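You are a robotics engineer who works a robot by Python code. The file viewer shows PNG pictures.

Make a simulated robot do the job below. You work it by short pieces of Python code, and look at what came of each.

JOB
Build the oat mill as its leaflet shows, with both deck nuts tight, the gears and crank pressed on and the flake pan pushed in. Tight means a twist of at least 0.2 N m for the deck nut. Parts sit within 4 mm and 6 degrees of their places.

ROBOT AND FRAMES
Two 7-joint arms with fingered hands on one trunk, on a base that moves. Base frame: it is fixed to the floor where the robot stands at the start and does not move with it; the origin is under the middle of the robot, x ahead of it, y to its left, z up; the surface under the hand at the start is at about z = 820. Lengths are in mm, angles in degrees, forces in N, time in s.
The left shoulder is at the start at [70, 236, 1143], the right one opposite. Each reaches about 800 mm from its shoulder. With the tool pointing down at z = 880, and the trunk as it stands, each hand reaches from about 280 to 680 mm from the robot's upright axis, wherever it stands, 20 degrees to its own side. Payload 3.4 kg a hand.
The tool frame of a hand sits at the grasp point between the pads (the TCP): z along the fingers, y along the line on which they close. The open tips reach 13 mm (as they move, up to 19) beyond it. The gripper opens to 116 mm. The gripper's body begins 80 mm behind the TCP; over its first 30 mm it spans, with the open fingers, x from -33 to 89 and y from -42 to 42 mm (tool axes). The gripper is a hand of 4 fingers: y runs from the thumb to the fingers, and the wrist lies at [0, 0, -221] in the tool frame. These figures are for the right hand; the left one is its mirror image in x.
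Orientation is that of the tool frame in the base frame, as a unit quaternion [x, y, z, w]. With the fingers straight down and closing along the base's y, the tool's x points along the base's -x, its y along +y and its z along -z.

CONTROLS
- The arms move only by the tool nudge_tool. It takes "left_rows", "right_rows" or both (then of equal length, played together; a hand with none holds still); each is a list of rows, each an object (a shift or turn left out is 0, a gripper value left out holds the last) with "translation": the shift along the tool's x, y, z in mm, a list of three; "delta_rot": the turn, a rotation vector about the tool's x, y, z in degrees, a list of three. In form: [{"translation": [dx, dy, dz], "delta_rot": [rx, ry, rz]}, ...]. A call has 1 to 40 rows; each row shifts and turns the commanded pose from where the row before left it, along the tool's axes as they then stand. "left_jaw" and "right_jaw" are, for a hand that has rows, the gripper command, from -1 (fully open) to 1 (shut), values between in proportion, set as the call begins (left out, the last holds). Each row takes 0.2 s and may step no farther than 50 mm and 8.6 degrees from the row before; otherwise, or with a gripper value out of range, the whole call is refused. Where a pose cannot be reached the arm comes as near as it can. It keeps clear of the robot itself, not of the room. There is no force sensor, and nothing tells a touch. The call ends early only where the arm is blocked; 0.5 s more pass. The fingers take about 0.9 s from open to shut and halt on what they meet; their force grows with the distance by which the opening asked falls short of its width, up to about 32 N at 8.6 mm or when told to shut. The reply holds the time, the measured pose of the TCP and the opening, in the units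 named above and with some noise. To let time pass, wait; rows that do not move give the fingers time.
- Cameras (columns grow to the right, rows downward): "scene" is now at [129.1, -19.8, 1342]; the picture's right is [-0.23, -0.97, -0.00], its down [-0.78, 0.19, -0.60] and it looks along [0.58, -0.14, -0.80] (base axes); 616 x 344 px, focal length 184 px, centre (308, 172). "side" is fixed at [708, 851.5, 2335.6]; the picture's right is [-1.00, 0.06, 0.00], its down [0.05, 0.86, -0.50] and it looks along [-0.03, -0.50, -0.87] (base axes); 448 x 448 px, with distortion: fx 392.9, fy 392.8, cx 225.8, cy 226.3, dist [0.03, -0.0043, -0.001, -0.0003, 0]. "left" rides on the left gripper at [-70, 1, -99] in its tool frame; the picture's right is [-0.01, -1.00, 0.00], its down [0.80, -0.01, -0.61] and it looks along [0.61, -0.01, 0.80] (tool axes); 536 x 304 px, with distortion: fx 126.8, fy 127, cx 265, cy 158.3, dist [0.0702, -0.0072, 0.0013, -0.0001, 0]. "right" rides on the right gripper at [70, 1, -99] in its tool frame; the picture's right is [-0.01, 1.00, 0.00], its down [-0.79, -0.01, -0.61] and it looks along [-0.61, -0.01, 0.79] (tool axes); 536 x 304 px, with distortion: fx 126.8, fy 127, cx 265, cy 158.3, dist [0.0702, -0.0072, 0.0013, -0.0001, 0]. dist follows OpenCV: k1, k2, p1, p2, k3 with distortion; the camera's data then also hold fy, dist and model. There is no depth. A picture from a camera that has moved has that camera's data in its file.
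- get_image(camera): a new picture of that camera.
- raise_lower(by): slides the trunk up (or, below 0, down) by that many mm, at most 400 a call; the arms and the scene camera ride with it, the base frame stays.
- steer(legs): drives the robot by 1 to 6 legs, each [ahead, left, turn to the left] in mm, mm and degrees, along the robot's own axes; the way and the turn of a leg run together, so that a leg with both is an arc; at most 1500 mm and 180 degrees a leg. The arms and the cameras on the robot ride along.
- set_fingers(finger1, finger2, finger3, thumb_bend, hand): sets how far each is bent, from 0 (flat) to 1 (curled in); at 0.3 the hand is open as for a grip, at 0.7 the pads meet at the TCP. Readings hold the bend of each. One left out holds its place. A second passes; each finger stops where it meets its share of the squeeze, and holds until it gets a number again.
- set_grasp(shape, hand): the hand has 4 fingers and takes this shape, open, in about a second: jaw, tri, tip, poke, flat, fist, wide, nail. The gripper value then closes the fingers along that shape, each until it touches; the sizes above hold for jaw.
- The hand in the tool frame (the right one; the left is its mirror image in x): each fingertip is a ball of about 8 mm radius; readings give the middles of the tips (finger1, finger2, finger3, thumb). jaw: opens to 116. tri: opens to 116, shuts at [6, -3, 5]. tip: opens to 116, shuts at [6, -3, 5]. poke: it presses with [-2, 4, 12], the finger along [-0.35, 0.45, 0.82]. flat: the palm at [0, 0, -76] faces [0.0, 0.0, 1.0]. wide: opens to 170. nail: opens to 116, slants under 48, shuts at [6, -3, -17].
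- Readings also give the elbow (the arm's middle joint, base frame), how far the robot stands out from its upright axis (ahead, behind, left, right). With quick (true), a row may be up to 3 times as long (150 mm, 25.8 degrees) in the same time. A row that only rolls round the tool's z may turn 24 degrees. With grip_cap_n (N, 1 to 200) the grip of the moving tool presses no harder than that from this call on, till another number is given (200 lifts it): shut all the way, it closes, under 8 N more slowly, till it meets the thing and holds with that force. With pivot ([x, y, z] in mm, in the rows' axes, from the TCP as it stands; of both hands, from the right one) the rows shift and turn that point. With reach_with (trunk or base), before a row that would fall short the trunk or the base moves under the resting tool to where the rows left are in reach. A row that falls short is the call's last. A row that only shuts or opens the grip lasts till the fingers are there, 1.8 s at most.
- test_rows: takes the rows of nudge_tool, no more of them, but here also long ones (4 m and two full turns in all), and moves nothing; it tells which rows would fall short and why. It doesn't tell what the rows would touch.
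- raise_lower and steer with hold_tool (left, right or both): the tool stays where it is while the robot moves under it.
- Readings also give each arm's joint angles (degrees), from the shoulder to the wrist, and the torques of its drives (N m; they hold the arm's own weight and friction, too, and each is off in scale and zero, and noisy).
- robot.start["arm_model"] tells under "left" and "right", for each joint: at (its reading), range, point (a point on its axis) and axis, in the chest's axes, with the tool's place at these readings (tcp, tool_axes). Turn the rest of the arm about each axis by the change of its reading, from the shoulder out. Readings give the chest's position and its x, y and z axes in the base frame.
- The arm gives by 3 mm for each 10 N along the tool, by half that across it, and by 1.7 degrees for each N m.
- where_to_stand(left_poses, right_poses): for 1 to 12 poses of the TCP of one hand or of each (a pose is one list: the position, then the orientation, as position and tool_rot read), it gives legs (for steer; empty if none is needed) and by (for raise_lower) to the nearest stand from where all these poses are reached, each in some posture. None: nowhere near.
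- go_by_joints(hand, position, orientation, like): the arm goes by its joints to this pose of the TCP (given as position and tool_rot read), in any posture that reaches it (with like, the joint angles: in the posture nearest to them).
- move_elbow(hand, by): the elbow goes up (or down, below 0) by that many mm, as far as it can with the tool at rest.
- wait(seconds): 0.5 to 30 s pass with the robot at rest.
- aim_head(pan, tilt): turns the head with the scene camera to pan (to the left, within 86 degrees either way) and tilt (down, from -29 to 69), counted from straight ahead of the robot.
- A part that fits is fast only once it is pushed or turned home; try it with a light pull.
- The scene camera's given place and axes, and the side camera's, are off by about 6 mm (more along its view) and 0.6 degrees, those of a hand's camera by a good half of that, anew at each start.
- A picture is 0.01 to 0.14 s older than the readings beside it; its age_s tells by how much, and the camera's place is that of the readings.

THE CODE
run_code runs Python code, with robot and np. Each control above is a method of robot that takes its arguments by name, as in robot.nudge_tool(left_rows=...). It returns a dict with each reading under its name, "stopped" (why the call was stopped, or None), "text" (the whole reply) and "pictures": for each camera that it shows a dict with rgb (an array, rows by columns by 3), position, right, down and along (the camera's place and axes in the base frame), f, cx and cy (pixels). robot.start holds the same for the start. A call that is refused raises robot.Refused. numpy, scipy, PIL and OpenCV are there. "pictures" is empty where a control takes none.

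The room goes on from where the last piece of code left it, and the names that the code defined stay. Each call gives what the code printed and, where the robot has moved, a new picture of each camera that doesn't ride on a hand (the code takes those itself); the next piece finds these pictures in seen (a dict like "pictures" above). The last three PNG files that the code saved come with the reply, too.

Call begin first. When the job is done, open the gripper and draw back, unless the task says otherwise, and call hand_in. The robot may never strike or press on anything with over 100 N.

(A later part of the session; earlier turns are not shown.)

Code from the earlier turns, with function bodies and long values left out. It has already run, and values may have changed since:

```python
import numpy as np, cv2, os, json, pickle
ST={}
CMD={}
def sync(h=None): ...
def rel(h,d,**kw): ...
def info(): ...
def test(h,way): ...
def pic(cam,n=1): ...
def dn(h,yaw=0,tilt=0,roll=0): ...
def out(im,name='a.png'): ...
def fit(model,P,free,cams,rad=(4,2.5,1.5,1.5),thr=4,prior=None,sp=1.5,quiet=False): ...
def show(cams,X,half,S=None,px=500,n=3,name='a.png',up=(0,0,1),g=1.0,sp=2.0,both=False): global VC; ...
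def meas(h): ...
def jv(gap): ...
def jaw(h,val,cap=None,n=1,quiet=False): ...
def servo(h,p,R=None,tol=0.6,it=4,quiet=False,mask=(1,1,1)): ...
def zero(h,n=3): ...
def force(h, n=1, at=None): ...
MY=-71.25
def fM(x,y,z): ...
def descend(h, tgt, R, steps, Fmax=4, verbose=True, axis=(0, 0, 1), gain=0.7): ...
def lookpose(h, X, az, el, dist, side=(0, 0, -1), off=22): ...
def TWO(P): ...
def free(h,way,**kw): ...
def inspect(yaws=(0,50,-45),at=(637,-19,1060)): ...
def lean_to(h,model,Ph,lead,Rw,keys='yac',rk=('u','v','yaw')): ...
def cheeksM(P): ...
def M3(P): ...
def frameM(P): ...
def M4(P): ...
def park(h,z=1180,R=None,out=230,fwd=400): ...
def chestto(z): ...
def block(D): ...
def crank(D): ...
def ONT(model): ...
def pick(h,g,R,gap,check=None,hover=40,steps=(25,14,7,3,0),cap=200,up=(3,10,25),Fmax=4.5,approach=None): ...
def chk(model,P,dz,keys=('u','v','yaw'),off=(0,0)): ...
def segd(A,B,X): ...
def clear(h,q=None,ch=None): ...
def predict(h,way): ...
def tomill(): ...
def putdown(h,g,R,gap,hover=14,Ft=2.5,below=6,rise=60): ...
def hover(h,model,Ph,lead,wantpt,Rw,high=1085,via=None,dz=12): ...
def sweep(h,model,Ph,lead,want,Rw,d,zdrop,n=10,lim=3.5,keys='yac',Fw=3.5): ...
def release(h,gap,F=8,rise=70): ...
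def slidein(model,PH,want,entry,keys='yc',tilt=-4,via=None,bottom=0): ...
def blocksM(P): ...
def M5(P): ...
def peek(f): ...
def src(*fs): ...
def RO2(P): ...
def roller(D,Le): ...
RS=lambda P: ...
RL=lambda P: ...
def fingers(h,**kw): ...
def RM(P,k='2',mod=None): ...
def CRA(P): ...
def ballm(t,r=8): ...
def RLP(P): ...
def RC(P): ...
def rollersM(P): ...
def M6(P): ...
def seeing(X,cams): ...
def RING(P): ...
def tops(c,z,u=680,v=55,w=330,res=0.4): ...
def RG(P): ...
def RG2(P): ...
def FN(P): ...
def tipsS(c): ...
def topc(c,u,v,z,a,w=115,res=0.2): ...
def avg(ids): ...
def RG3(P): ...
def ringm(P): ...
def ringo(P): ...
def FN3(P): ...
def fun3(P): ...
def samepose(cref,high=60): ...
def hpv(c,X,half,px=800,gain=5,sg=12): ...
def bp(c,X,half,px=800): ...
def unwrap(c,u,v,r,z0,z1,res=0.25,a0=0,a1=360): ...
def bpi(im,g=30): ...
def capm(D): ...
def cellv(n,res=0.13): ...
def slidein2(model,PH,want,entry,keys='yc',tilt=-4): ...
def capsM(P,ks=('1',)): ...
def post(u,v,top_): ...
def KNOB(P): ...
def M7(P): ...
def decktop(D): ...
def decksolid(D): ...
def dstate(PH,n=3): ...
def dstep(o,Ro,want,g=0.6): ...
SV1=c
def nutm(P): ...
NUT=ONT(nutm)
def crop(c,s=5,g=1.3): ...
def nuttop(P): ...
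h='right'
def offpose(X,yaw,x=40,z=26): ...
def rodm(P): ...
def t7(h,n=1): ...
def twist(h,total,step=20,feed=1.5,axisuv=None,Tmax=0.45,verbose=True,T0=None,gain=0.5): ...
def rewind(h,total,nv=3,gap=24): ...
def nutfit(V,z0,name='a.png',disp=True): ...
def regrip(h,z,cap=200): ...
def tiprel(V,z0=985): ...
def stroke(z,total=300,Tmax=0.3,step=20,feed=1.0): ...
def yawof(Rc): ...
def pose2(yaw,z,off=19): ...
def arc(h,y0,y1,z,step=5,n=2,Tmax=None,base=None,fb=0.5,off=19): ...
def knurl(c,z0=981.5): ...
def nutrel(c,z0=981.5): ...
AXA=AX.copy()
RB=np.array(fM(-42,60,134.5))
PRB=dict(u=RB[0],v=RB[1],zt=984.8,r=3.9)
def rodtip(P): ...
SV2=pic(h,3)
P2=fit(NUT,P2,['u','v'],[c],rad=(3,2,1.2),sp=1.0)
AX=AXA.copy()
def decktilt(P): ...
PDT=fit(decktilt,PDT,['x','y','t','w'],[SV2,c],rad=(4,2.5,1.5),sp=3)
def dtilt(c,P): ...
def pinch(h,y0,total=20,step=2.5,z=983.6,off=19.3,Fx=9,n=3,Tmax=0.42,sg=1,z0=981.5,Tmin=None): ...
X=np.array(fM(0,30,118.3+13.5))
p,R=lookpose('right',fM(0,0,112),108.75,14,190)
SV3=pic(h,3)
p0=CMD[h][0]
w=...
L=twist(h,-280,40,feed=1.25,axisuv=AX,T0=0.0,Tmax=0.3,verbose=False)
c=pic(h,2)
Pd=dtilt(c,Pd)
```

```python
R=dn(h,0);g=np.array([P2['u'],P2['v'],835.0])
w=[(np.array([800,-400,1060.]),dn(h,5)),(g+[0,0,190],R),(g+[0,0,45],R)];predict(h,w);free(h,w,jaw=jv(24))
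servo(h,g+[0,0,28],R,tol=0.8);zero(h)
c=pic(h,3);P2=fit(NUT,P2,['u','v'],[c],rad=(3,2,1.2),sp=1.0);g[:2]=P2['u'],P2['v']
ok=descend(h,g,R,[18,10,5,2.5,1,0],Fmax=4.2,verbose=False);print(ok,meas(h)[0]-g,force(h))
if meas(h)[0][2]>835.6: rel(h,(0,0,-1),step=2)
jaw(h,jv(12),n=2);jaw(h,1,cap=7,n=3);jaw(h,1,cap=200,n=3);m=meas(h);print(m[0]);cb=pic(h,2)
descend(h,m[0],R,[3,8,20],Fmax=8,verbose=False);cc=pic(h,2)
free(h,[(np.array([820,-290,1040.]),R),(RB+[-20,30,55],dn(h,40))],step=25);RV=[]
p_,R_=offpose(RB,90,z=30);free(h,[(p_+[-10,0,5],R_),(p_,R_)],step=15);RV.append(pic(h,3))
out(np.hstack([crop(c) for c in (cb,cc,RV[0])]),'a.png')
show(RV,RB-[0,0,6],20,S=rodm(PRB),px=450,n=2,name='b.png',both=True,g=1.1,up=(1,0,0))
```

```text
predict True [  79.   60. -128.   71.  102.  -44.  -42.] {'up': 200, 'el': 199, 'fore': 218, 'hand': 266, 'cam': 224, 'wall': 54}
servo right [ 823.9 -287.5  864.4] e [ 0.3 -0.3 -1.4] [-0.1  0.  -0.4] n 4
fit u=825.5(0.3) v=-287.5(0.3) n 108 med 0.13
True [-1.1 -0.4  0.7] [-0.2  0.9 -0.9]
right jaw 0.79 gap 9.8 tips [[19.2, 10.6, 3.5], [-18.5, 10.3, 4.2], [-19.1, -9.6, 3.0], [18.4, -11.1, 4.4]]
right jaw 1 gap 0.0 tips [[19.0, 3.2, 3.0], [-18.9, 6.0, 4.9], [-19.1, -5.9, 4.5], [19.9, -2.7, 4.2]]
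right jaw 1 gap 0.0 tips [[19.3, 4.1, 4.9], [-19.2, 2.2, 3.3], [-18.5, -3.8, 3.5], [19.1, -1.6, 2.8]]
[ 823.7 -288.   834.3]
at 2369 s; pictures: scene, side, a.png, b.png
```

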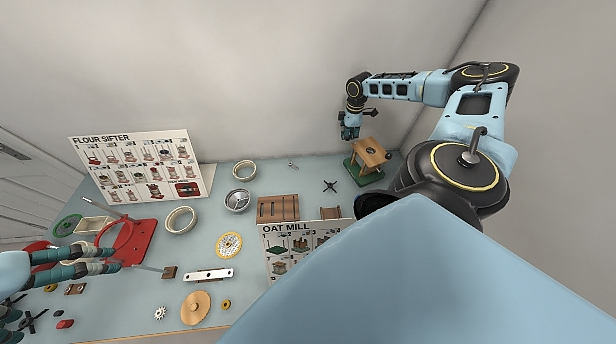

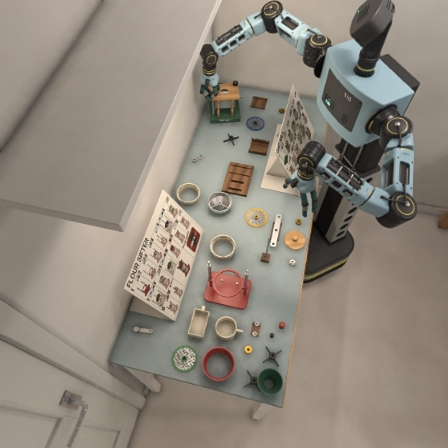

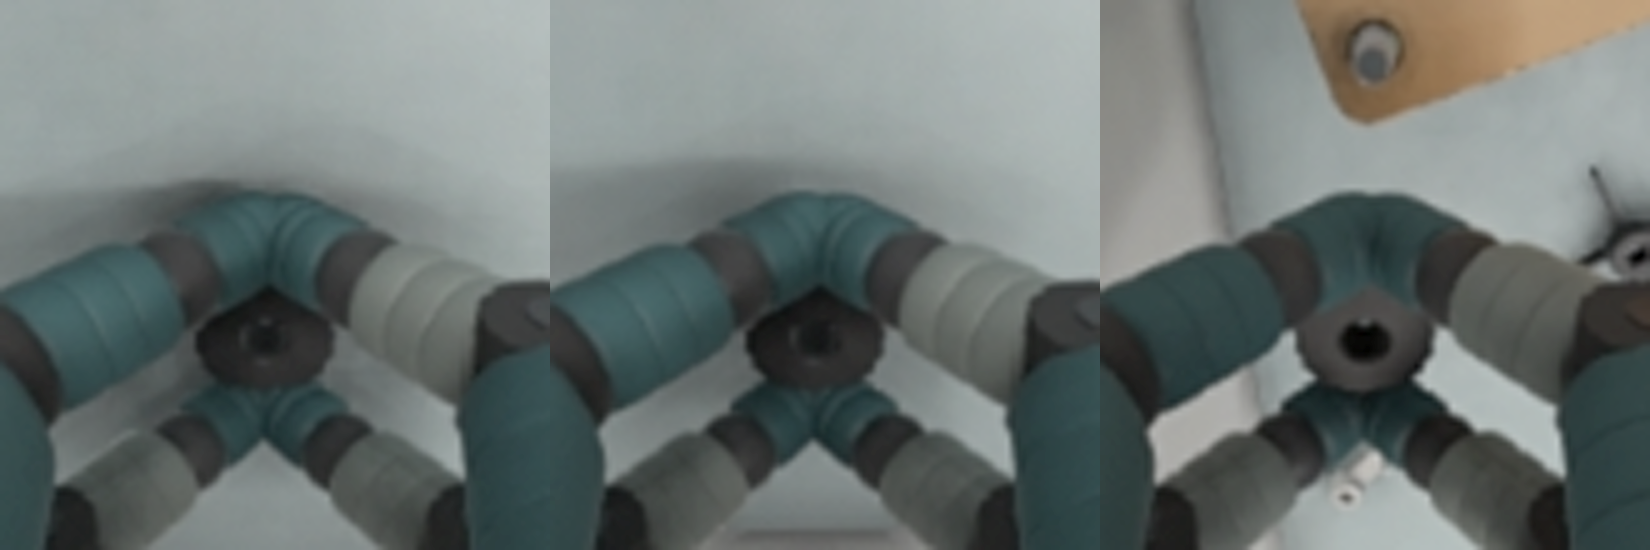

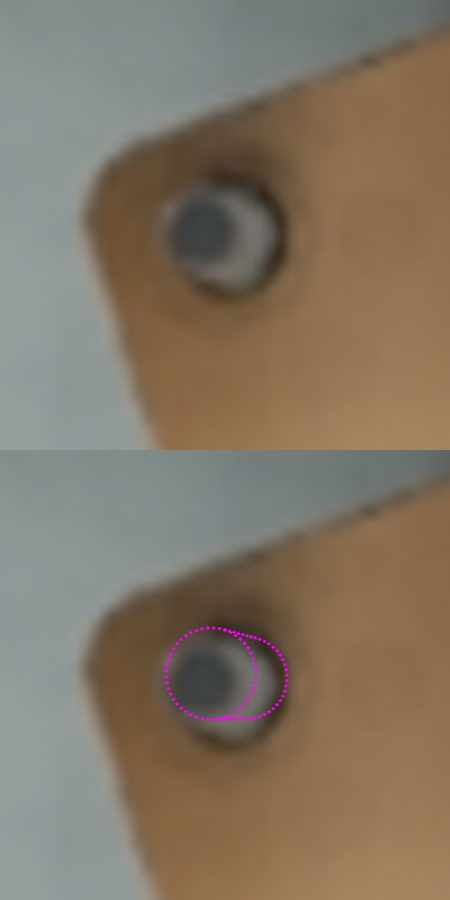

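```python
AX=np.array([846.7,-440.1]);AXB=AX.copy();R=dn(h,97)
tg=np.array([AX[0],AX[1],997.5])
free(h,[(tg+[0,0,16],R)],step=10);servo(h,tg+[0,0,11],R,tol=0.6);rel(h,(0,0,-3),step=3);zero(h);print(ST['right_joint angles'])
ok=descend(h,tg,R,[5,3,1.5,0,-1.5,-3,-4.5,-6,-7.5,-9],Fmax=4.0,gain=0.5)
c=pic(h,2);print(meas(h)[0]-tg,CMD[h][0]-tg)
out(np.hstack([crop(c,7)]),'a.png')
```

```text
servo right [ 847.4 -439.4 1006.9] e [-0.7 -0.7  1.6] [ 0.2 -0.2 -0.1] n 4
[86.1, 91.7, -111.5, 81.7, 93.8, -65.1, -157.8]
 s 5 e [1.2 0.3 6.3] F [0.4 0.  0.3]
 s 3 e [ 0.2 -0.1  3.3] F [-0.5 -0.1  1.5]
 s 1.5 e [-0.5 -0.3  0.6] F [-0.1  0.   0.7]
 s 0 e [0.4 0.9 1. ] F [0.  0.1 0.1]
 s -1.5 e [-0.5 -0.4 -2. ] F [-0.   0.4 -0.2]
 s -3 e [-0.9 -0.6 -3.1] F [ 0.1  0.2 -0.5]
 s -4.5 e [-0.7 -0.4 -3. ] F [-0.2 -0.   0.5]
 s -6 e [ 1.2 -0.3 -6.7] F [-0.5 -0.3  1. ]
 s -7.5 e [-0.5  0.3 -7.2] F [ 0.9 -0.2  0.1]
 s -9 e [  0.1   0.6 -10.6] F [ 1.8 -1.4 -3.8]
 force stop [ 1.8 -1.4 -3.8]
[  0.1   0.6 -10.6] [-0.7  1.4 -9.4]
at 2381 s; pictures: scene, side, a.png
```

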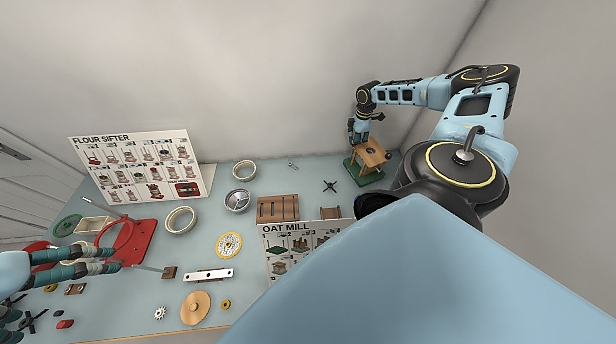

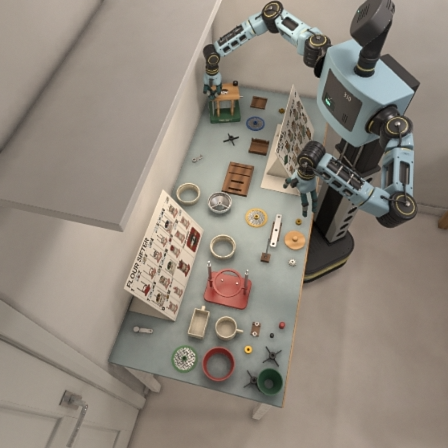

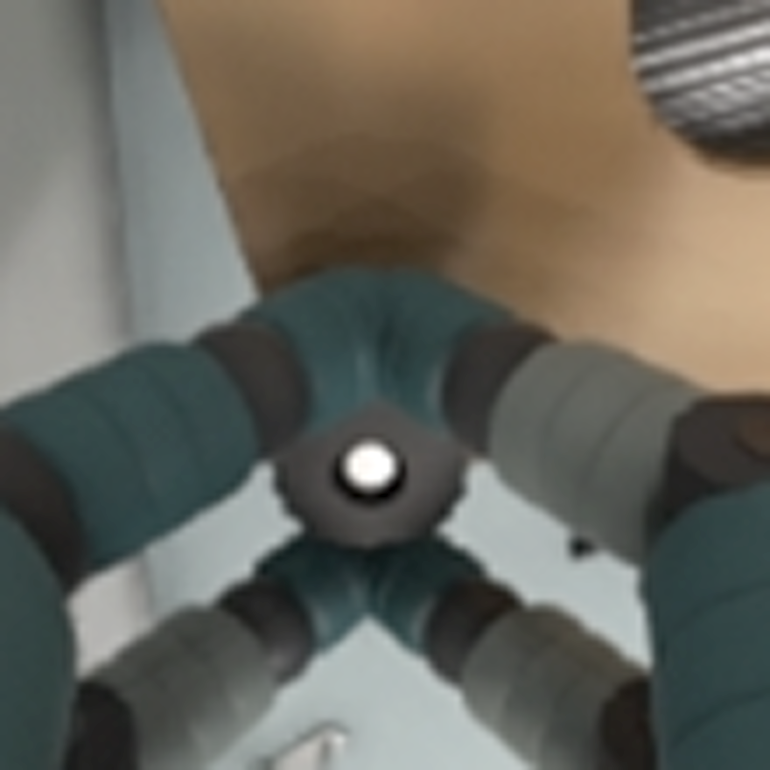

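```python
for i in range(3):
    F=force(h,2);print(meas(h)[0],F)
    if F[2]>2.5: break
    rel(h,(0,0,-0.9),step=2,tol=15)
L=twist(h,208,26,feed=1.25,axisuv=AX,T0=0.02,Tmax=0.15,verbose=True)
V=rewind(h,L[-1,0],nv=2,gap=20);tiprel(V,986);P=nutfit(V,986);print(yawof(meas(h)[1]))
```

```text
[ 846.8 -439.5  987. ] [ 1.6 -1.8 -3.3]
[ 846.8 -439.4  986.8] [ 1.  -2.7 -0.1]
[ 846.8 -439.4  986.5] [ 1.3 -2.9  1.2]
26 t7 0.040 p [ 847.2 -440.7  987.1] F [ 1.5 -1.   2. ] lag -0.5 q7 -132.3
52 t7 0.040 p [ 846.7 -440.   987. ] F [ 3.6 -1.3  1.9] lag -0.3 q7 -105.9
78 t7 0.030 p [ 846.2 -440.1  986.3] F [ 4.3 -1.1  1. ] lag -0.1 q7 -79.7
104 t7 0.040 p [ 847.3 -439.6  986.4] F [3.2 1.3 1.1] lag -0.3 q7 -54.4
130 t7 0.050 p [ 847.8 -439.5  986.3] F [5.6 1.1 1.3] lag -0.2 q7 -28.1
156 t7 0.030 p [ 846.7 -440.   986.2] F [8.6 0.  1.3] lag -0.3 q7 -2.3
182 t7 0.030 p [ 846.5 -440.1  986.6] F [ 7.8  0.1 -1.4] lag -0.2 q7 23.9
208 t7 0.040 p [ 846.  -440.1  986. ] F [ 5.5 -1.2 -0. ] lag -0.5 q7 49.5
tip above nut top [-1.5 -1.4 -1.2] mean -1.4
fit u=846.7(0.2) v=-439.5(0.2) zt=987.0(0.4) n 156 med 0.22
96.57307210224725
at 2402 s; pictures: scene, side, a.png
```

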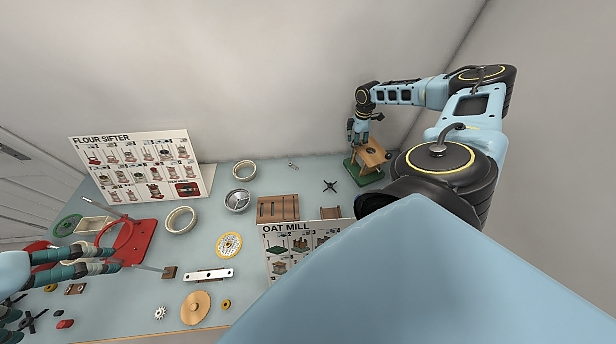

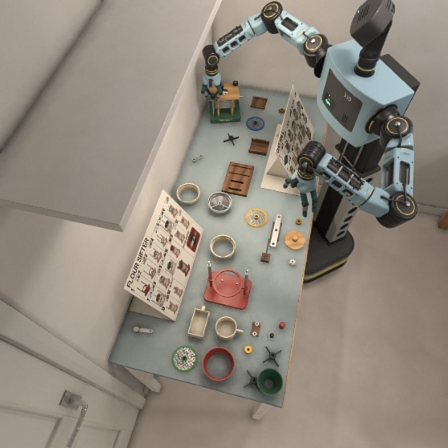

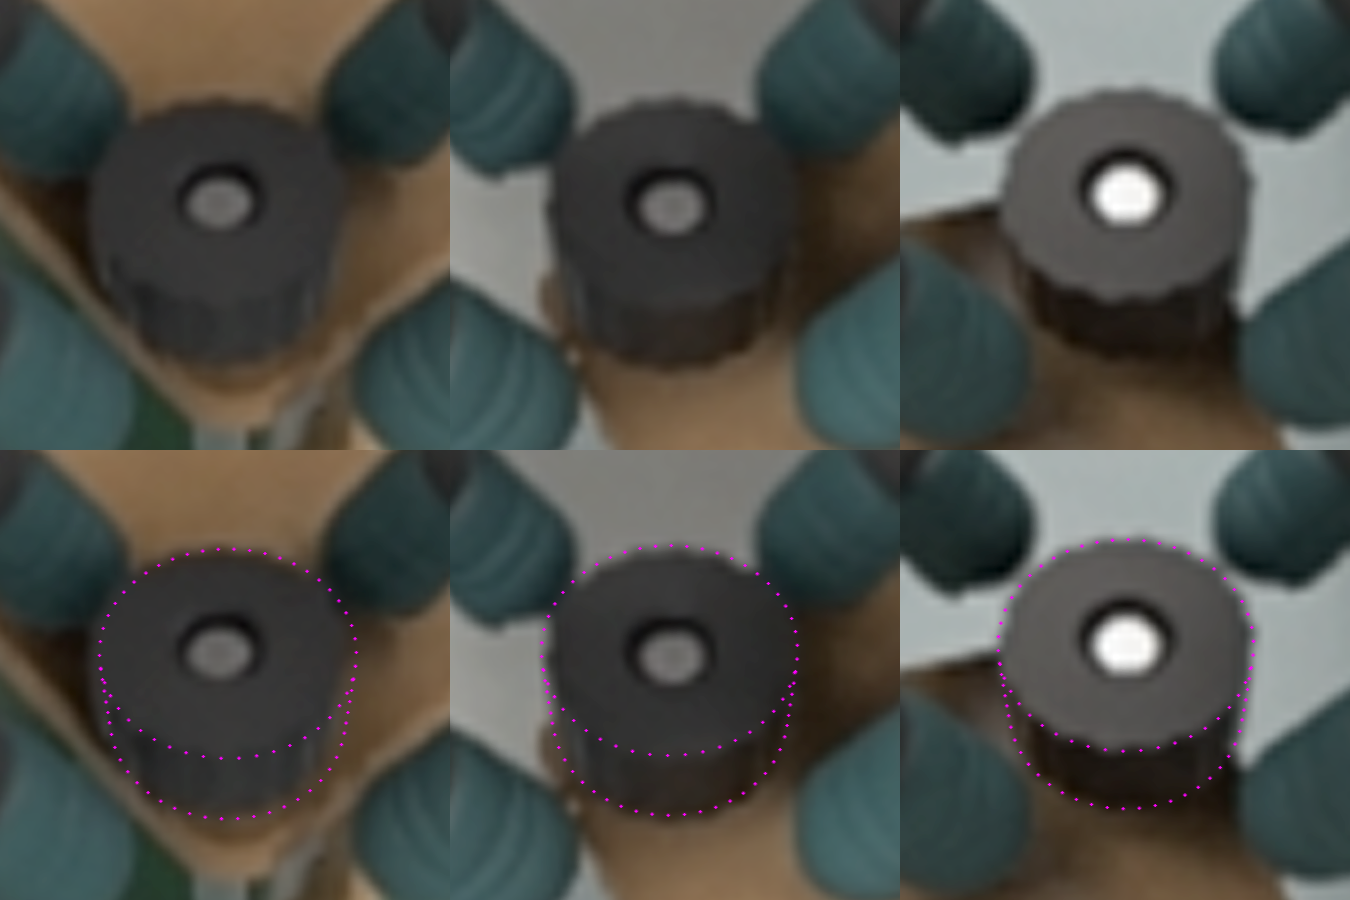

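```python
AX=np.array([846.7,-439.8]);AXB=AX.copy();TOTB=208
for k,z in enumerate((985.8,985.2,984.7,984.4,984.2)):
    regrip(h,z);L=twist(h,208,52,feed=1.0,axisuv=AX,T0=0.02,Tmax=0.12,verbose=False);TOTB+=L[-1,0]
    print([round(float(x),2) for x in L[:,1]],L[-1,2:5],TOTB)
    V=rewind(h,L[-1,0],nv=2,gap=20);tiprel(V,987-TOTB/360*1.25+0.7)
    if L[:,1].max()>0.13: break
P=nutfit(V,983);print(yawof(meas(h)[1]))
```

```text
right jaw 1 gap 0.1 tips [[19.1, 2.4, 3.0], [-19.1, 1.7, 2.6], [-20.0, -3.7, 4.2], [18.7, -2.9, 2.7]]
F [-0.  -1.4  3. ] [ 846.6 -440.1  986.2]
[0.02, 0.02, 0.02, 0.03] [ 846.9 -439.8  985.9] 416.0
tip above nut top [-0.9 -0.7 -0.8] mean -0.8
right jaw 1 gap 0.0 tips [[18.9, 2.9, 2.9], [-18.7, 3.3, 3.0], [-19.3, -4.6, 3.5], [18.8, -3.8, 2.3]]
F [-0.5 -0.9 -2.3] [ 846.7 -441.   985.4]
[-0.01, 0.05, 0.02, 0.04] [ 846.7 -440.4  984.2] 624.0
tip above nut top [-0.2 -0.2 -0.3] mean -0.2
right jaw 1 gap 0.0 tips [[18.7, 5.0, 4.6], [-20.1, 2.4, 3.8], [-19.9, -2.9, 3.7], [18.9, -3.7, 2.8]]
F [ 0.3  0.5 -2.2] [ 847.  -440.6  983.9]
[0.01, 0.06, 0.03, 0.04] [ 846.6 -440.8  983.3] 832.0
tip above nut top [0.5 0.9 0.4] mean 0.6
right jaw 1 gap 0.0 tips [[19.2, 3.6, 2.8], [-18.9, 3.2, 2.7], [-19.3, -3.2, 3.0], [19.1, -2.2, 2.1]]
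F [-0.8 -2.2 -1.8] [ 846.9 -440.   984.4]
[0.05, 0.03, 0.02, 0.02] [ 847.  -440.1  983.6] 1040.0
tip above nut top [1.3 1.5 1.3] mean 1.4
right jaw 1 gap 0.0 tips [[19.1, 6.1, 4.5], [-19.2, 2.6, 2.4], [-19.0, -2.9, 3.1], [18.5, -3.7, 3.4]]
F [ 0.1  2.1 -2.2] [ 847.  -439.9  983.4]
[0.01, 0.04, 0.04, 0.0] [ 846.6 -440.   983.7] 1248.0
tip above nut top [1.8 2.1 2.1] mean 2.0
fit u=846.0(0.2) v=-440.3(0.2) zt=983.5(0.4) n 143 med 0.18
96.26174486939611
at 2510 s; pictures: scene, side, a.png
```

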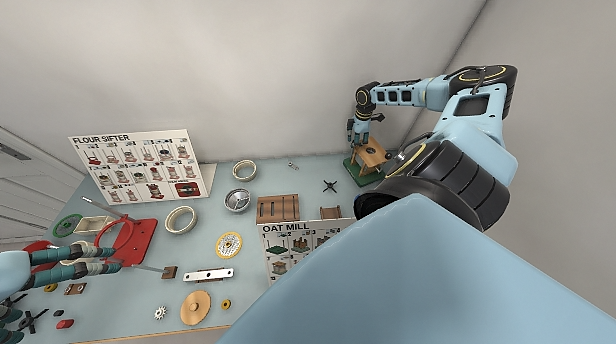

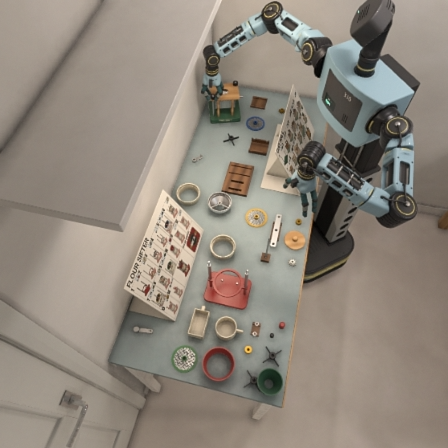

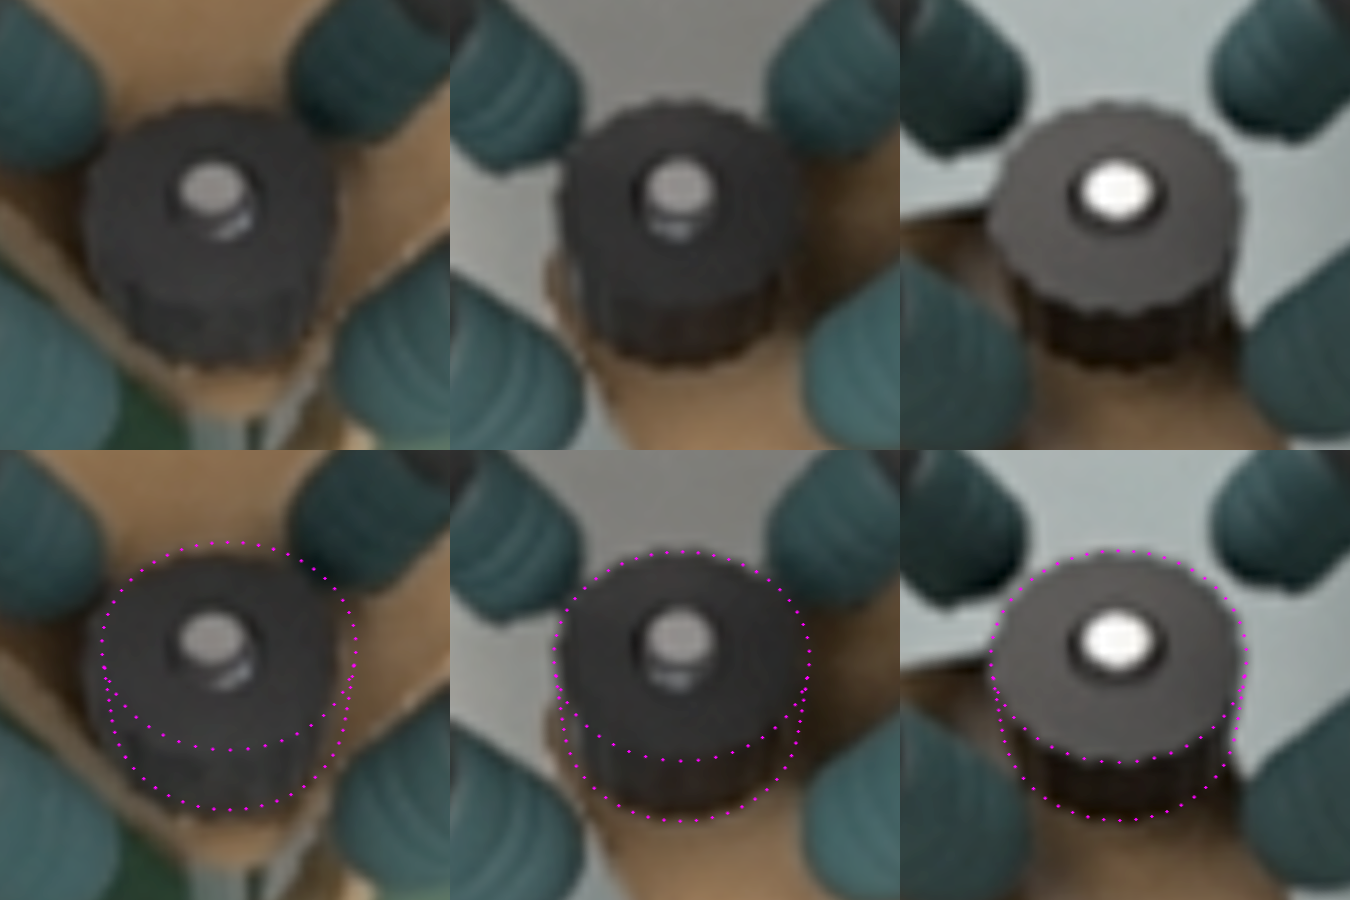

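```python
regrip(h,984.0);L=twist(h,208,16,feed=0.6,axisuv=AX,T0=0.02,Tmax=0.11,verbose=False);TOTB+=L[-1,0]
print([round(float(x),2) for x in L[:,1]],L[:,4],TOTB)
V=rewind(h,L[-1,0]/2,nv=1,gap=20);tiprel(V,982.5)
sync(h);rel(h,(0,0,30),step=8)
p,R=lookpose('right',fM(0,0,118),108.75,8,190)
w=[(CMD[h][0]+[-25,0,40],dn(h,-20)),(np.array([790,-440,1100.]),dn(h,MY)),(p+[0,0,90],R),(p,R)];predict(h,w);print(p,test(h,w))
```

```text
right jaw 1 gap 0.0 tips [[18.8, 4.6, 4.2], [-18.2, 1.4, 2.9], [-18.9, -3.7, 4.4], [19.1, -4.2, 3.5]]
F [ 1.8  0.4 -1.9] [ 845.3 -440.1  982.8]
[0.03, 0.0, 0.03, 0.04, 0.0, 0.04, 0.02, 0.03, 0.04, 0.07, 0.06, 0.12, 0.13] [983.4 983.9 983.3 983.4 983.4 983.5 984.3 983.4 983.8 983.2 983.2 983.5 983.4] 1456.0
tip above nut top [1.8 1.8] mean 1.8
predict False [-64. 145.  -1. 107.  79. -73.  83.] {'up': 230, 'el': 262, 'fore': 193, 'hand': 190, 'cam': 243, 'wall': 101}
every row is in reach
[ 777.7 -431.4 1017.7] True
at 2535 s; pictures: scene, side
```

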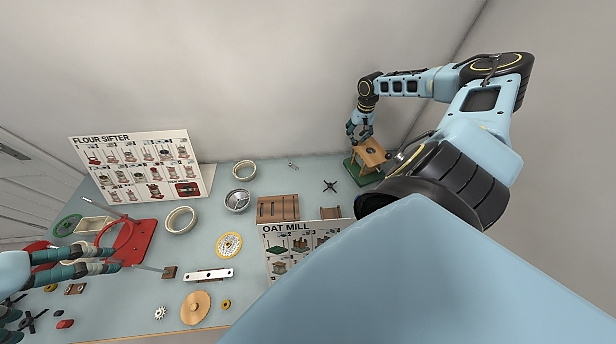

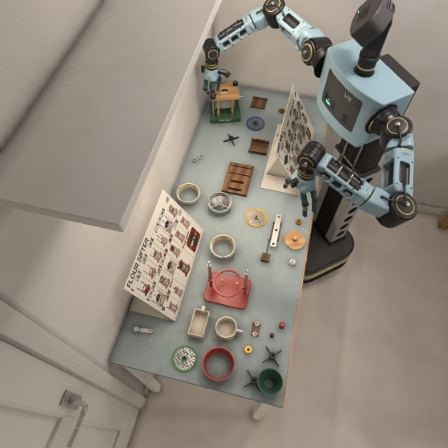

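```python
info()
p,R=lookpose('right',fM(0,0,112),108.75,14,190)
w=[(CMD[h][0]+[-25,0,40],dn(h,-20)),(np.array([790,-440,1100.]),dn(h,MY)),(p+[0,0,90],R),(p,R)];predict(h,w)
if test(h,w):
    free(h,w[:2]);print(ST['right_joint angles'],clear(h));free(h,w[2:],jaw=jv(100));SV4=pic(h,3);print(ST['right_joint angles'],clear(h))
    show([SV1,SV4],fM(-40,0,112),85,S=None,px=900,n=2,name='a.png',both=False)
```

```text
base [ 192.9 -216.1   40. ] chest z 1364.9 travel [-871.0, 69.0] t 2534.9
left [ 359.3  214.3 1201.7] z [-0.003, -0.004, -1.0] x [0.768, 0.64, -0.004] elbow [  74.6  283.4 1326.2] q [70.7, 58.7, -57.7, 121.1, 89.6, -108.4, -30.8] gap 116.2 jaw
right [ 844.8 -440.9 1015.6] z [-0.006, -0.004, -1.0] x [-0.99, 0.139, 0.005] elbow [ 590.4 -546.9 1368.8] q [13.6, 94.2, -41.5, 82.9, 98.2, -63.3, -53.0] gap 20.3 jaw
predict False [-64. 145.  -2. 106.  80. -69.  82.] {'up': 230, 'el': 262, 'fore': 200, 'hand': 197, 'cam': 244, 'wall': 101}
every row is in reach
[20.1, 117.4, -50.6, 104.6, 111.0, -58.4, 13.4] {'up': 228, 'el': 322, 'fore': 317, 'hand': 280, 'cam': 293, 'wall': 98}
[83.1, 69.9, -126.8, 103.0, 48.8, -104.3, 67.9] {'up': 210, 'el': 231, 'fore': 194, 'hand': 194, 'cam': 254, 'wall': 186}
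at 2542 s; pictures: scene, side, a.png
```

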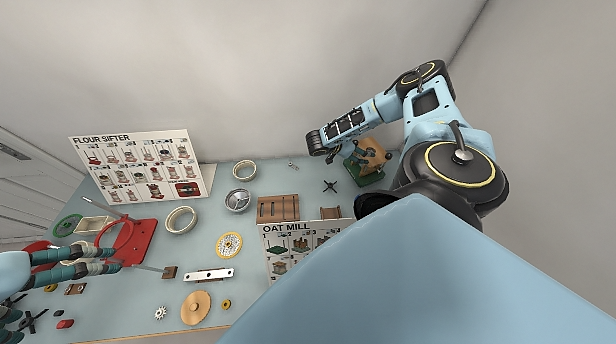

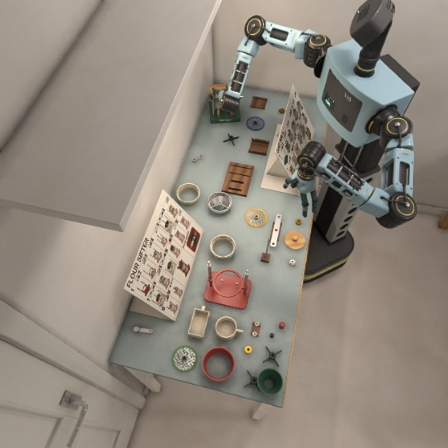

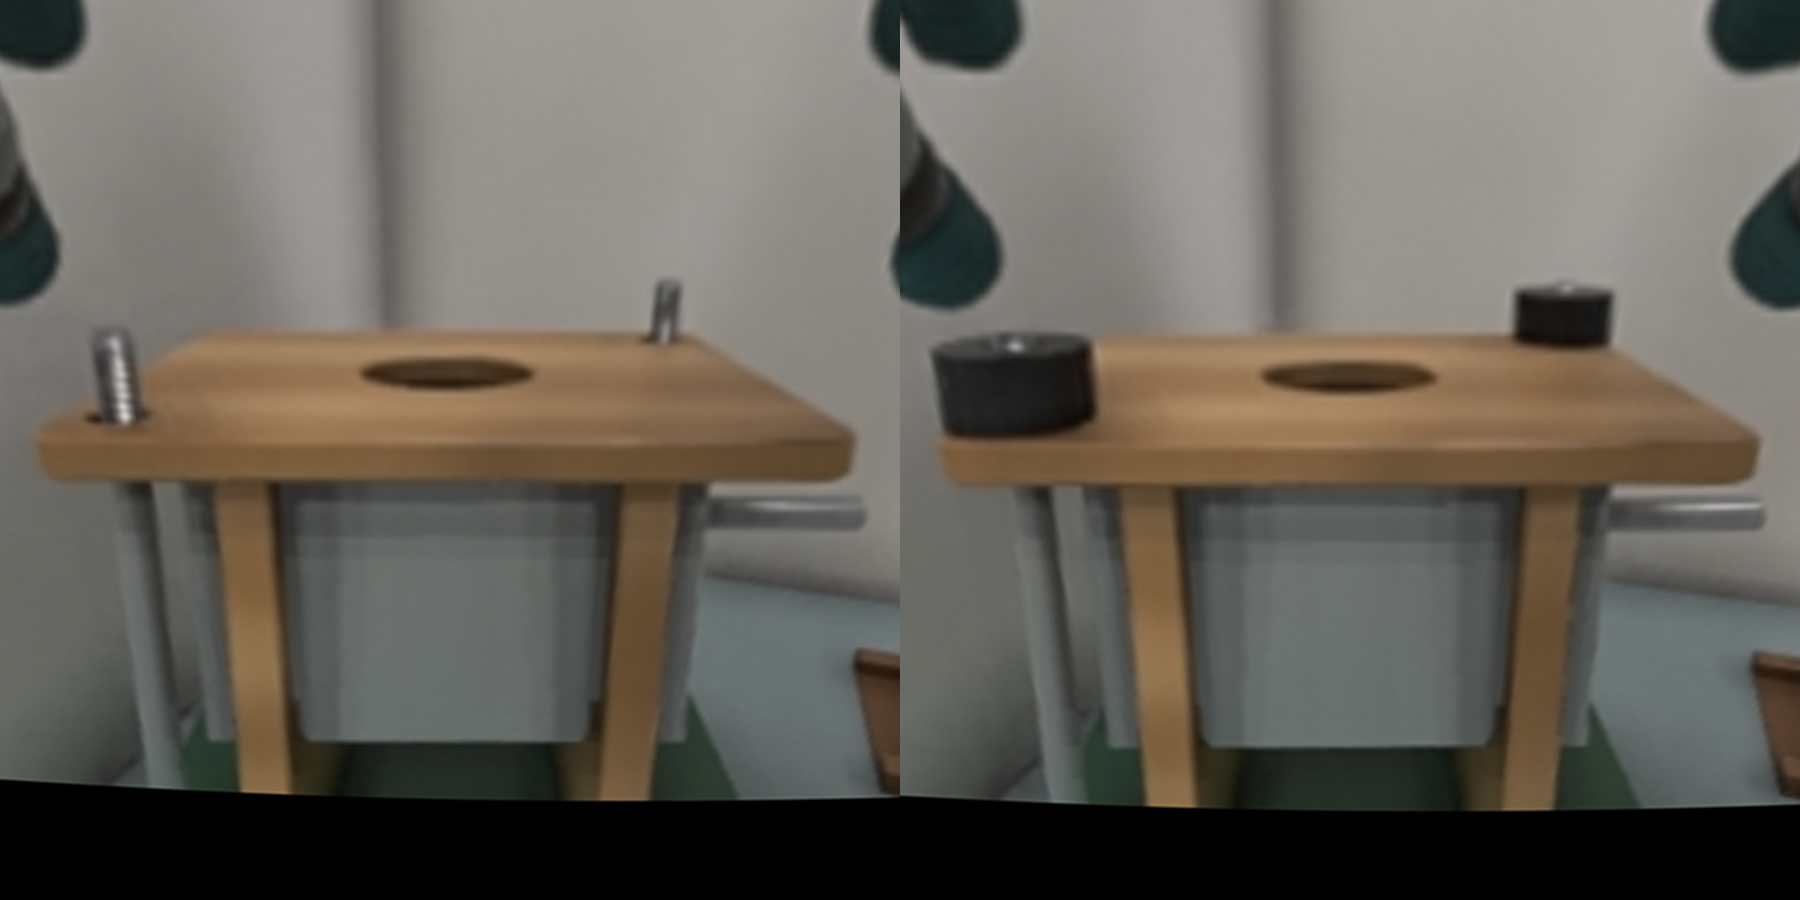

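```python
AX=AXA.copy();sync(h);p0=CMD[h][0]
w=[(p0+[0,0,90],None),(np.array([780,-480,1080.]),dn(h,MY)),pose2(-90,1020),pose2(-90,995)];predict(h,w);print(test(h,w));free(h,w,jaw=jv(38))
L=pinch(h,-90,total=72,step=6,z=984.0,n=2,z0=982.3,Tmax=0.24)
```

```text
predict True [ 132.  131. -127.   89.   64.  -87.    7.] {'up': 128, 'el': 114, 'fore': 136, 'hand': 202, 'cam': 243, 'wall': 61}
every row is in reach
True
start rel [19.1  0.5  1.4] phase -1.0 z 983.6
tips [[18.7, 17.8, 4.3], [-19.1, 5.7, 2.3], [-18.7, -3.2, 3.1], [18.2, -17.8, 2.9]]
6.0 t7 0.02 T 0.03 F [-0.1  2.2  0.9] rel [19.7  0.7 -0.6] ph -8.0
12.0 t7 0.01 T 0.02 F [1.  1.9 0.9] rel [19.2  0.6  0.4] ph 5.7
18.0 t7 0.05 T 0.02 F [3.6 0.2 3.2] rel [19.8  0.5  0.2] ph -1.3
24.0 t7 0.04 T 0.04 F [4.  1.6 3.2] rel [19.3  0.5  1.1] ph -6.5
30.0 t7 0.05 T 0.03 F [2.4 0.7 1.7] rel [19.2  0.5  0.9] ph 7.6
36.0 t7 0.07 T 0.02 F [ 3.  -0.6  1.6] rel [19.4  0.4  0.6] ph 0.8
42.0 t7 0.06 T 0.04 F [3.2 0.6 1.2] rel [19.4  0.4  0.5] ph -5.8
48.0 t7 0.06 T 0.04 F [2.6 0.6 3.3] rel [19.1  0.3  1.3] ph 2.4
54.0 t7 0.11 T 0.06 F [ 2.3 -1.3  3.6] rel [19.3  0.2  0.7] ph -0.9
60.0 t7 0.13 T 0.06 F [-0.2 -2.2  3.6] rel [19.  0.  1.] ph 4.5
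66.0 t7 0.12 T 0.05 F [-0.3 -2.3  2.1] rel [19.1 -0.1  0.6] ph -7.5
72.0 t7 0.08 T 0.04 F [-1.1 -0.5  4.1] rel [19.1 -0.2  0.4] ph 8.5
end phase 9.3
at 2572 s; pictures: scene, side
```

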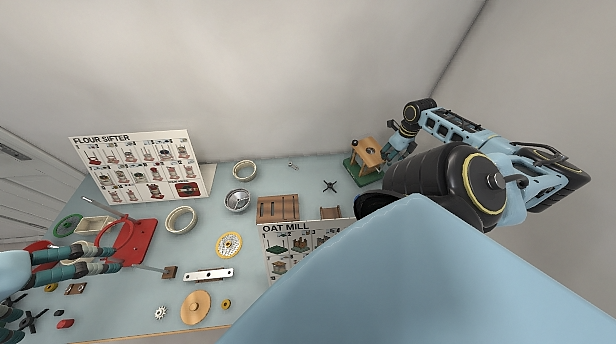

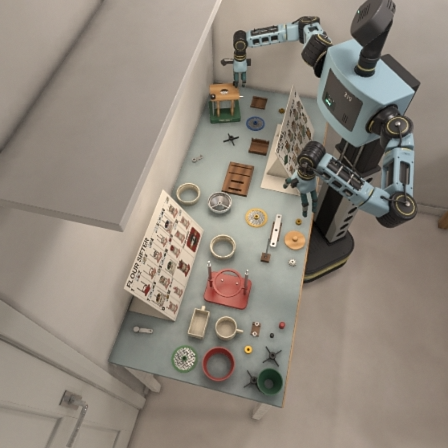

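```python
free(h,[pose2(-125,992),pose2(-88,992)],step=10)
L=pinch(h,-88,total=78,step=6,z=983.8,n=2,z0=982.1,Tmax=0.24);print(ST['right_joint angles'],clear(h))
```

```text
start rel [19.5 -0.2  1.6] phase 8.4 z 983.7
tips [[18.7, 16.9, 4.2], [-18.9, 7.0, 3.5], [-18.0, -7.1, 3.5], [18.7, -19.5, 3.7]]
6.0 t7 0.06 T 0.04 F [-0.7  0.3  1. ] rel [18.9 -0.1  1.2] ph 6.4
12.0 t7 0.15 T 0.07 F [ 0.2 -2.4  3.3] rel [19.  -0.3  1.2] ph 2.3
18.0 t7 0.12 T 0.06 F [ 2.2 -1.6  4.2] rel [19.5 -0.4  0.6] ph -3.2
24.0 t7 0.17 T 0.07 F [ 0.4 -3.1  4.2] rel [19.2 -0.5  0.9] ph -8.8
30.0 t7 0.19 T 0.10 F [-0.7 -3.2  4.2] rel [19.4 -0.5  1. ] ph 3.8
36.0 t7 0.16 T 0.10 F [-2.4 -1.5  3.7] rel [19.4 -0.7  0.3] ph -1.6
42.0 t7 0.18 T 0.13 F [-2.5 -1.2  3.9] rel [19.3 -0.7  0.5] ph -7.2
48.0 t7 0.21 T 0.13 F [-3.5 -2.4  2.6] rel [19.1 -0.9  0.3] ph 7.1
54.0 t7 0.23 T 0.16 F [-3.6 -1.9  2. ] rel [18.9 -0.9  0.4] ph 3.8
60.0 t7 0.15 T 0.14 F [-3.6  0.8  3.7] rel [18.5 -0.9  0.5] ph -0.9
66.0 t7 0.19 T 0.19 F [-2.8  1.7  2. ] rel [18.4 -0.8  0.4] ph -8.0
72.0 t7 0.19 T 0.17 F [-1.8  0.6  1.4] rel [18.5 -0.9  0.4] ph 6.4
78.0 t7 0.23 T 0.21 F [-2.6  0.8  3.9] rel [18.5 -0.8  0.4] ph 1.0
end phase 3.8
[118.5, 129.1, -126.1, 94.8, 71.2, -79.1, 89.2] {'up': 161, 'el': 150, 'fore': 160, 'hand': 232, 'cam': 327, 'wall': 47}
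at 2604 s; pictures: scene, side
```

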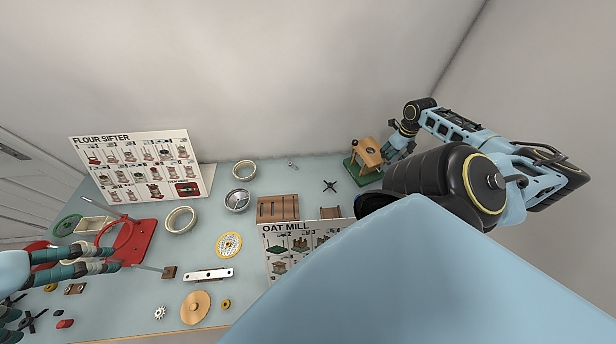

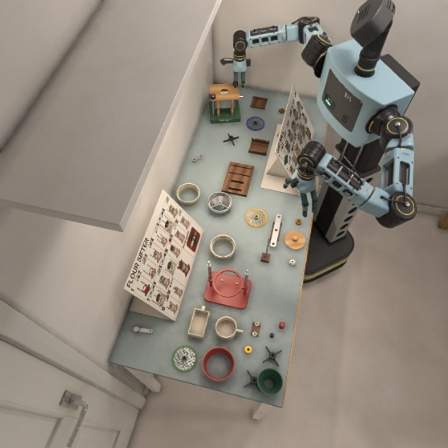

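```python
sync(h);rel(h,(0,0,35),step=10);AX=AXB.copy()
w=[(np.array([780,-520,1040.]),dn(h,-90)),(np.array([800,-470,1040.]),dn(h,0)),(np.array([825,-430,1030.]),dn(h,100)),pose2(106,1010),pose2(106,994)]
predict(h,w);print(test(h,w));free(h,w,jaw=jv(36),step=20);print(ST['right_joint angles'])
L=pinch(h,106,total=36,step=4,z=984.0,n=2,z0=982.3,Tmax=0.36)
```

```text
predict True [ 106.   90. -133.   83.   94.  -63. -164.] {'up': 171, 'el': 162, 'fore': 177, 'hand': 236, 'cam': 236, 'wall': 43}
every row is in reach
True
[97.0, 90.5, -123.7, 83.8, 93.0, -63.2, -163.2]
start rel [18.   0.7  1. ] phase 3.5 z 983.4
tips [[19.1, 16.1, 4.3], [-18.5, 7.4, 5.4], [-19.1, -7.3, 4.0], [19.4, -17.0, 4.4]]
4.0 t7 0.15 T 0.09 F [-2.  -1.6 -0.1] rel [21.5 -0.1 -0.4] ph 3.2
8.0 t7 0.26 T 0.20 F [-3.1 -1.1 -0.2] rel [21.6 -0.  -0.2] ph 2.3
12.0 t7 0.29 T 0.25 F [-4.9 -0.5  0.9] rel [21.8 -0.1  0.2] ph 3.0
16.0 t7 0.34 T 0.29 F [-5.6 -1.2  1.4] rel [22.6 -0.2 -1. ] ph 0.4
20.0 t7 0.32 T 0.30 F [-6.2  0.5  1.6] rel [22.6 -0.2 -0.9] ph -3.3
24.0 t7 0.35 T 0.32 F [-4.7 -0.2  1.3] rel [22.3 -0.5  0.3] ph -6.0
28.0 t7 0.36 T 0.33 F [-6.2 -0.5  1.7] rel [22.2 -0.5  0.5] ph -9.9
32.0 t7 0.08 T 0.04 F [-12.9  -0.4   3.5] rel [25.6 -0.8 -0. ] ph 6.1
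end phase 8.0
at 2637 s; pictures: scene, side
```

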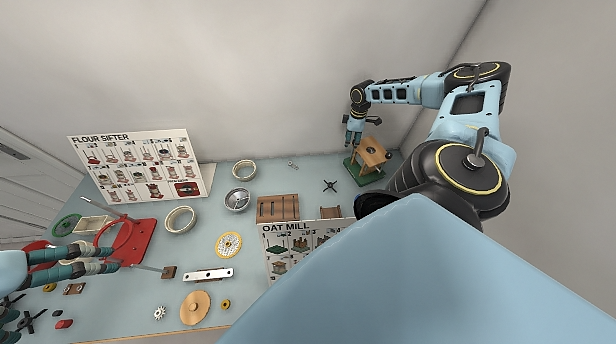

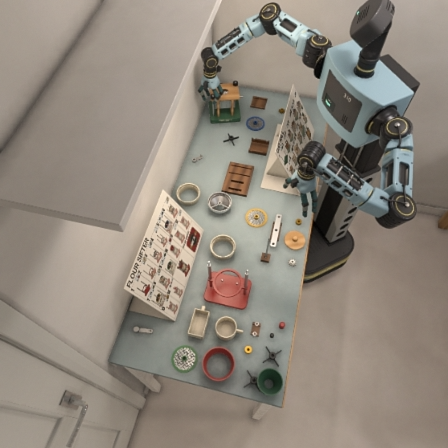

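```python
sync(h);rel(h,(0,0,35),step=10);AX=AXA.copy()
w=[(np.array([825,-430,1030.]),dn(h,80)),(np.array([800,-470,1040.]),dn(h,0)),pose2(-100,1025),pose2(-100,994)]
predict(h,w);print(test(h,w));free(h,w,jaw=jv(38),step=20);print(ST['right_joint angles'],clear(h))
L=pinch(h,-100,total=60,step=4,z=983.4,n=2,z0=981.9,Tmax=0.35,Fx=8)
```

```text
predict True [  99.  120. -120.   90.   85.  -69.   23.] {'up': 199, 'el': 198, 'fore': 205, 'hand': 249, 'cam': 233, 'wall': 39}
every row is in reach
True
[98.3, 120.3, -119.1, 91.3, 85.1, -68.3, 23.3] {'up': 200, 'el': 200, 'fore': 205, 'hand': 246, 'cam': 277, 'wall': 40}
start rel [18.9  0.3  1.5] phase 4.5 z 983.6
tips [[19.2, 18.4, 4.0], [-18.6, 4.6, 3.0], [-19.1, -4.7, 2.9], [18.2, -18.8, 2.4]]
4.0 t7 0.12 T 0.11 F [0.4 0.6 1.2] rel [18.4  0.6  0.6] ph 2.2
8.0 t7 0.23 T 0.21 F [0.3 0.3 1.4] rel [18.   0.6  1. ] ph 2.4
12.0 t7 0.32 T 0.27 F [ 0.  -1.3  1.3] rel [17.9  0.6  1. ] ph -0.8
16.0 t7 0.32 T 0.31 F [ 0.3  1.2 -1.3] rel [18.8  0.6 -0. ] ph -2.4
20.0 t7 0.35 T 0.34 F [ 0.2  0.6 -1.1] rel [18.5  0.6  0.5] ph -7.9
24.0 t7 0.34 T 0.30 F [-0.7 -0.4 -0.8] rel [18.2  0.5  1. ] ph 8.9
28.0 t7 0.33 T 0.33 F [ 0.4  1.4 -1.9] rel [18.8  0.5  0.2] ph 5.3
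32.0 t7 0.36 T 0.37 F [ 1.8  1.8 -2. ] rel [18.9  0.6  0.2] ph 2.7
end phase -0.5
at 2665 s; pictures: scene, side
```

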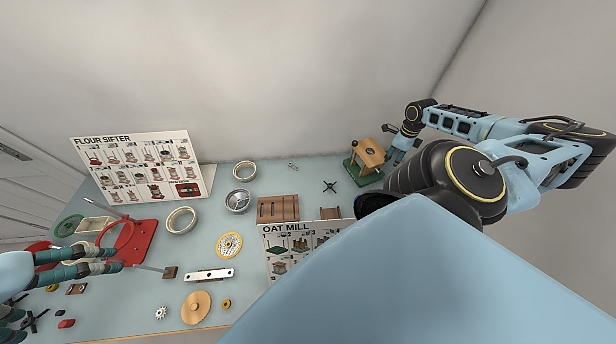

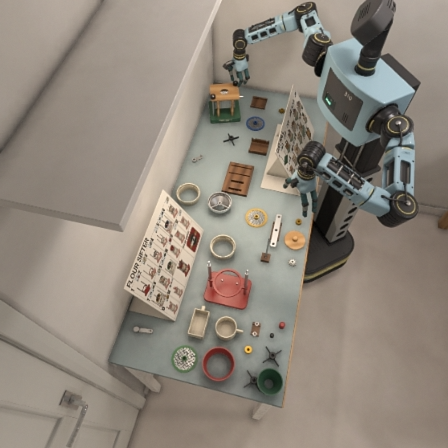

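```python
sync(h);rel(h,(0,0,40),step=10)
ims=[cellv(n,res=0.16) for n in (9,10,11)];print([i.shape for i in ims])
H_=min(i.shape[0] for i in ims)
out(np.hstack([i[:H_] for i in ims[:2]]),'a.png');out(ims[2],'b.png')
```

```text
[(600, 476, 3), (600, 475, 3), (600, 475, 3)]
at 2666 s; pictures: scene, side, a.png, b.png
```

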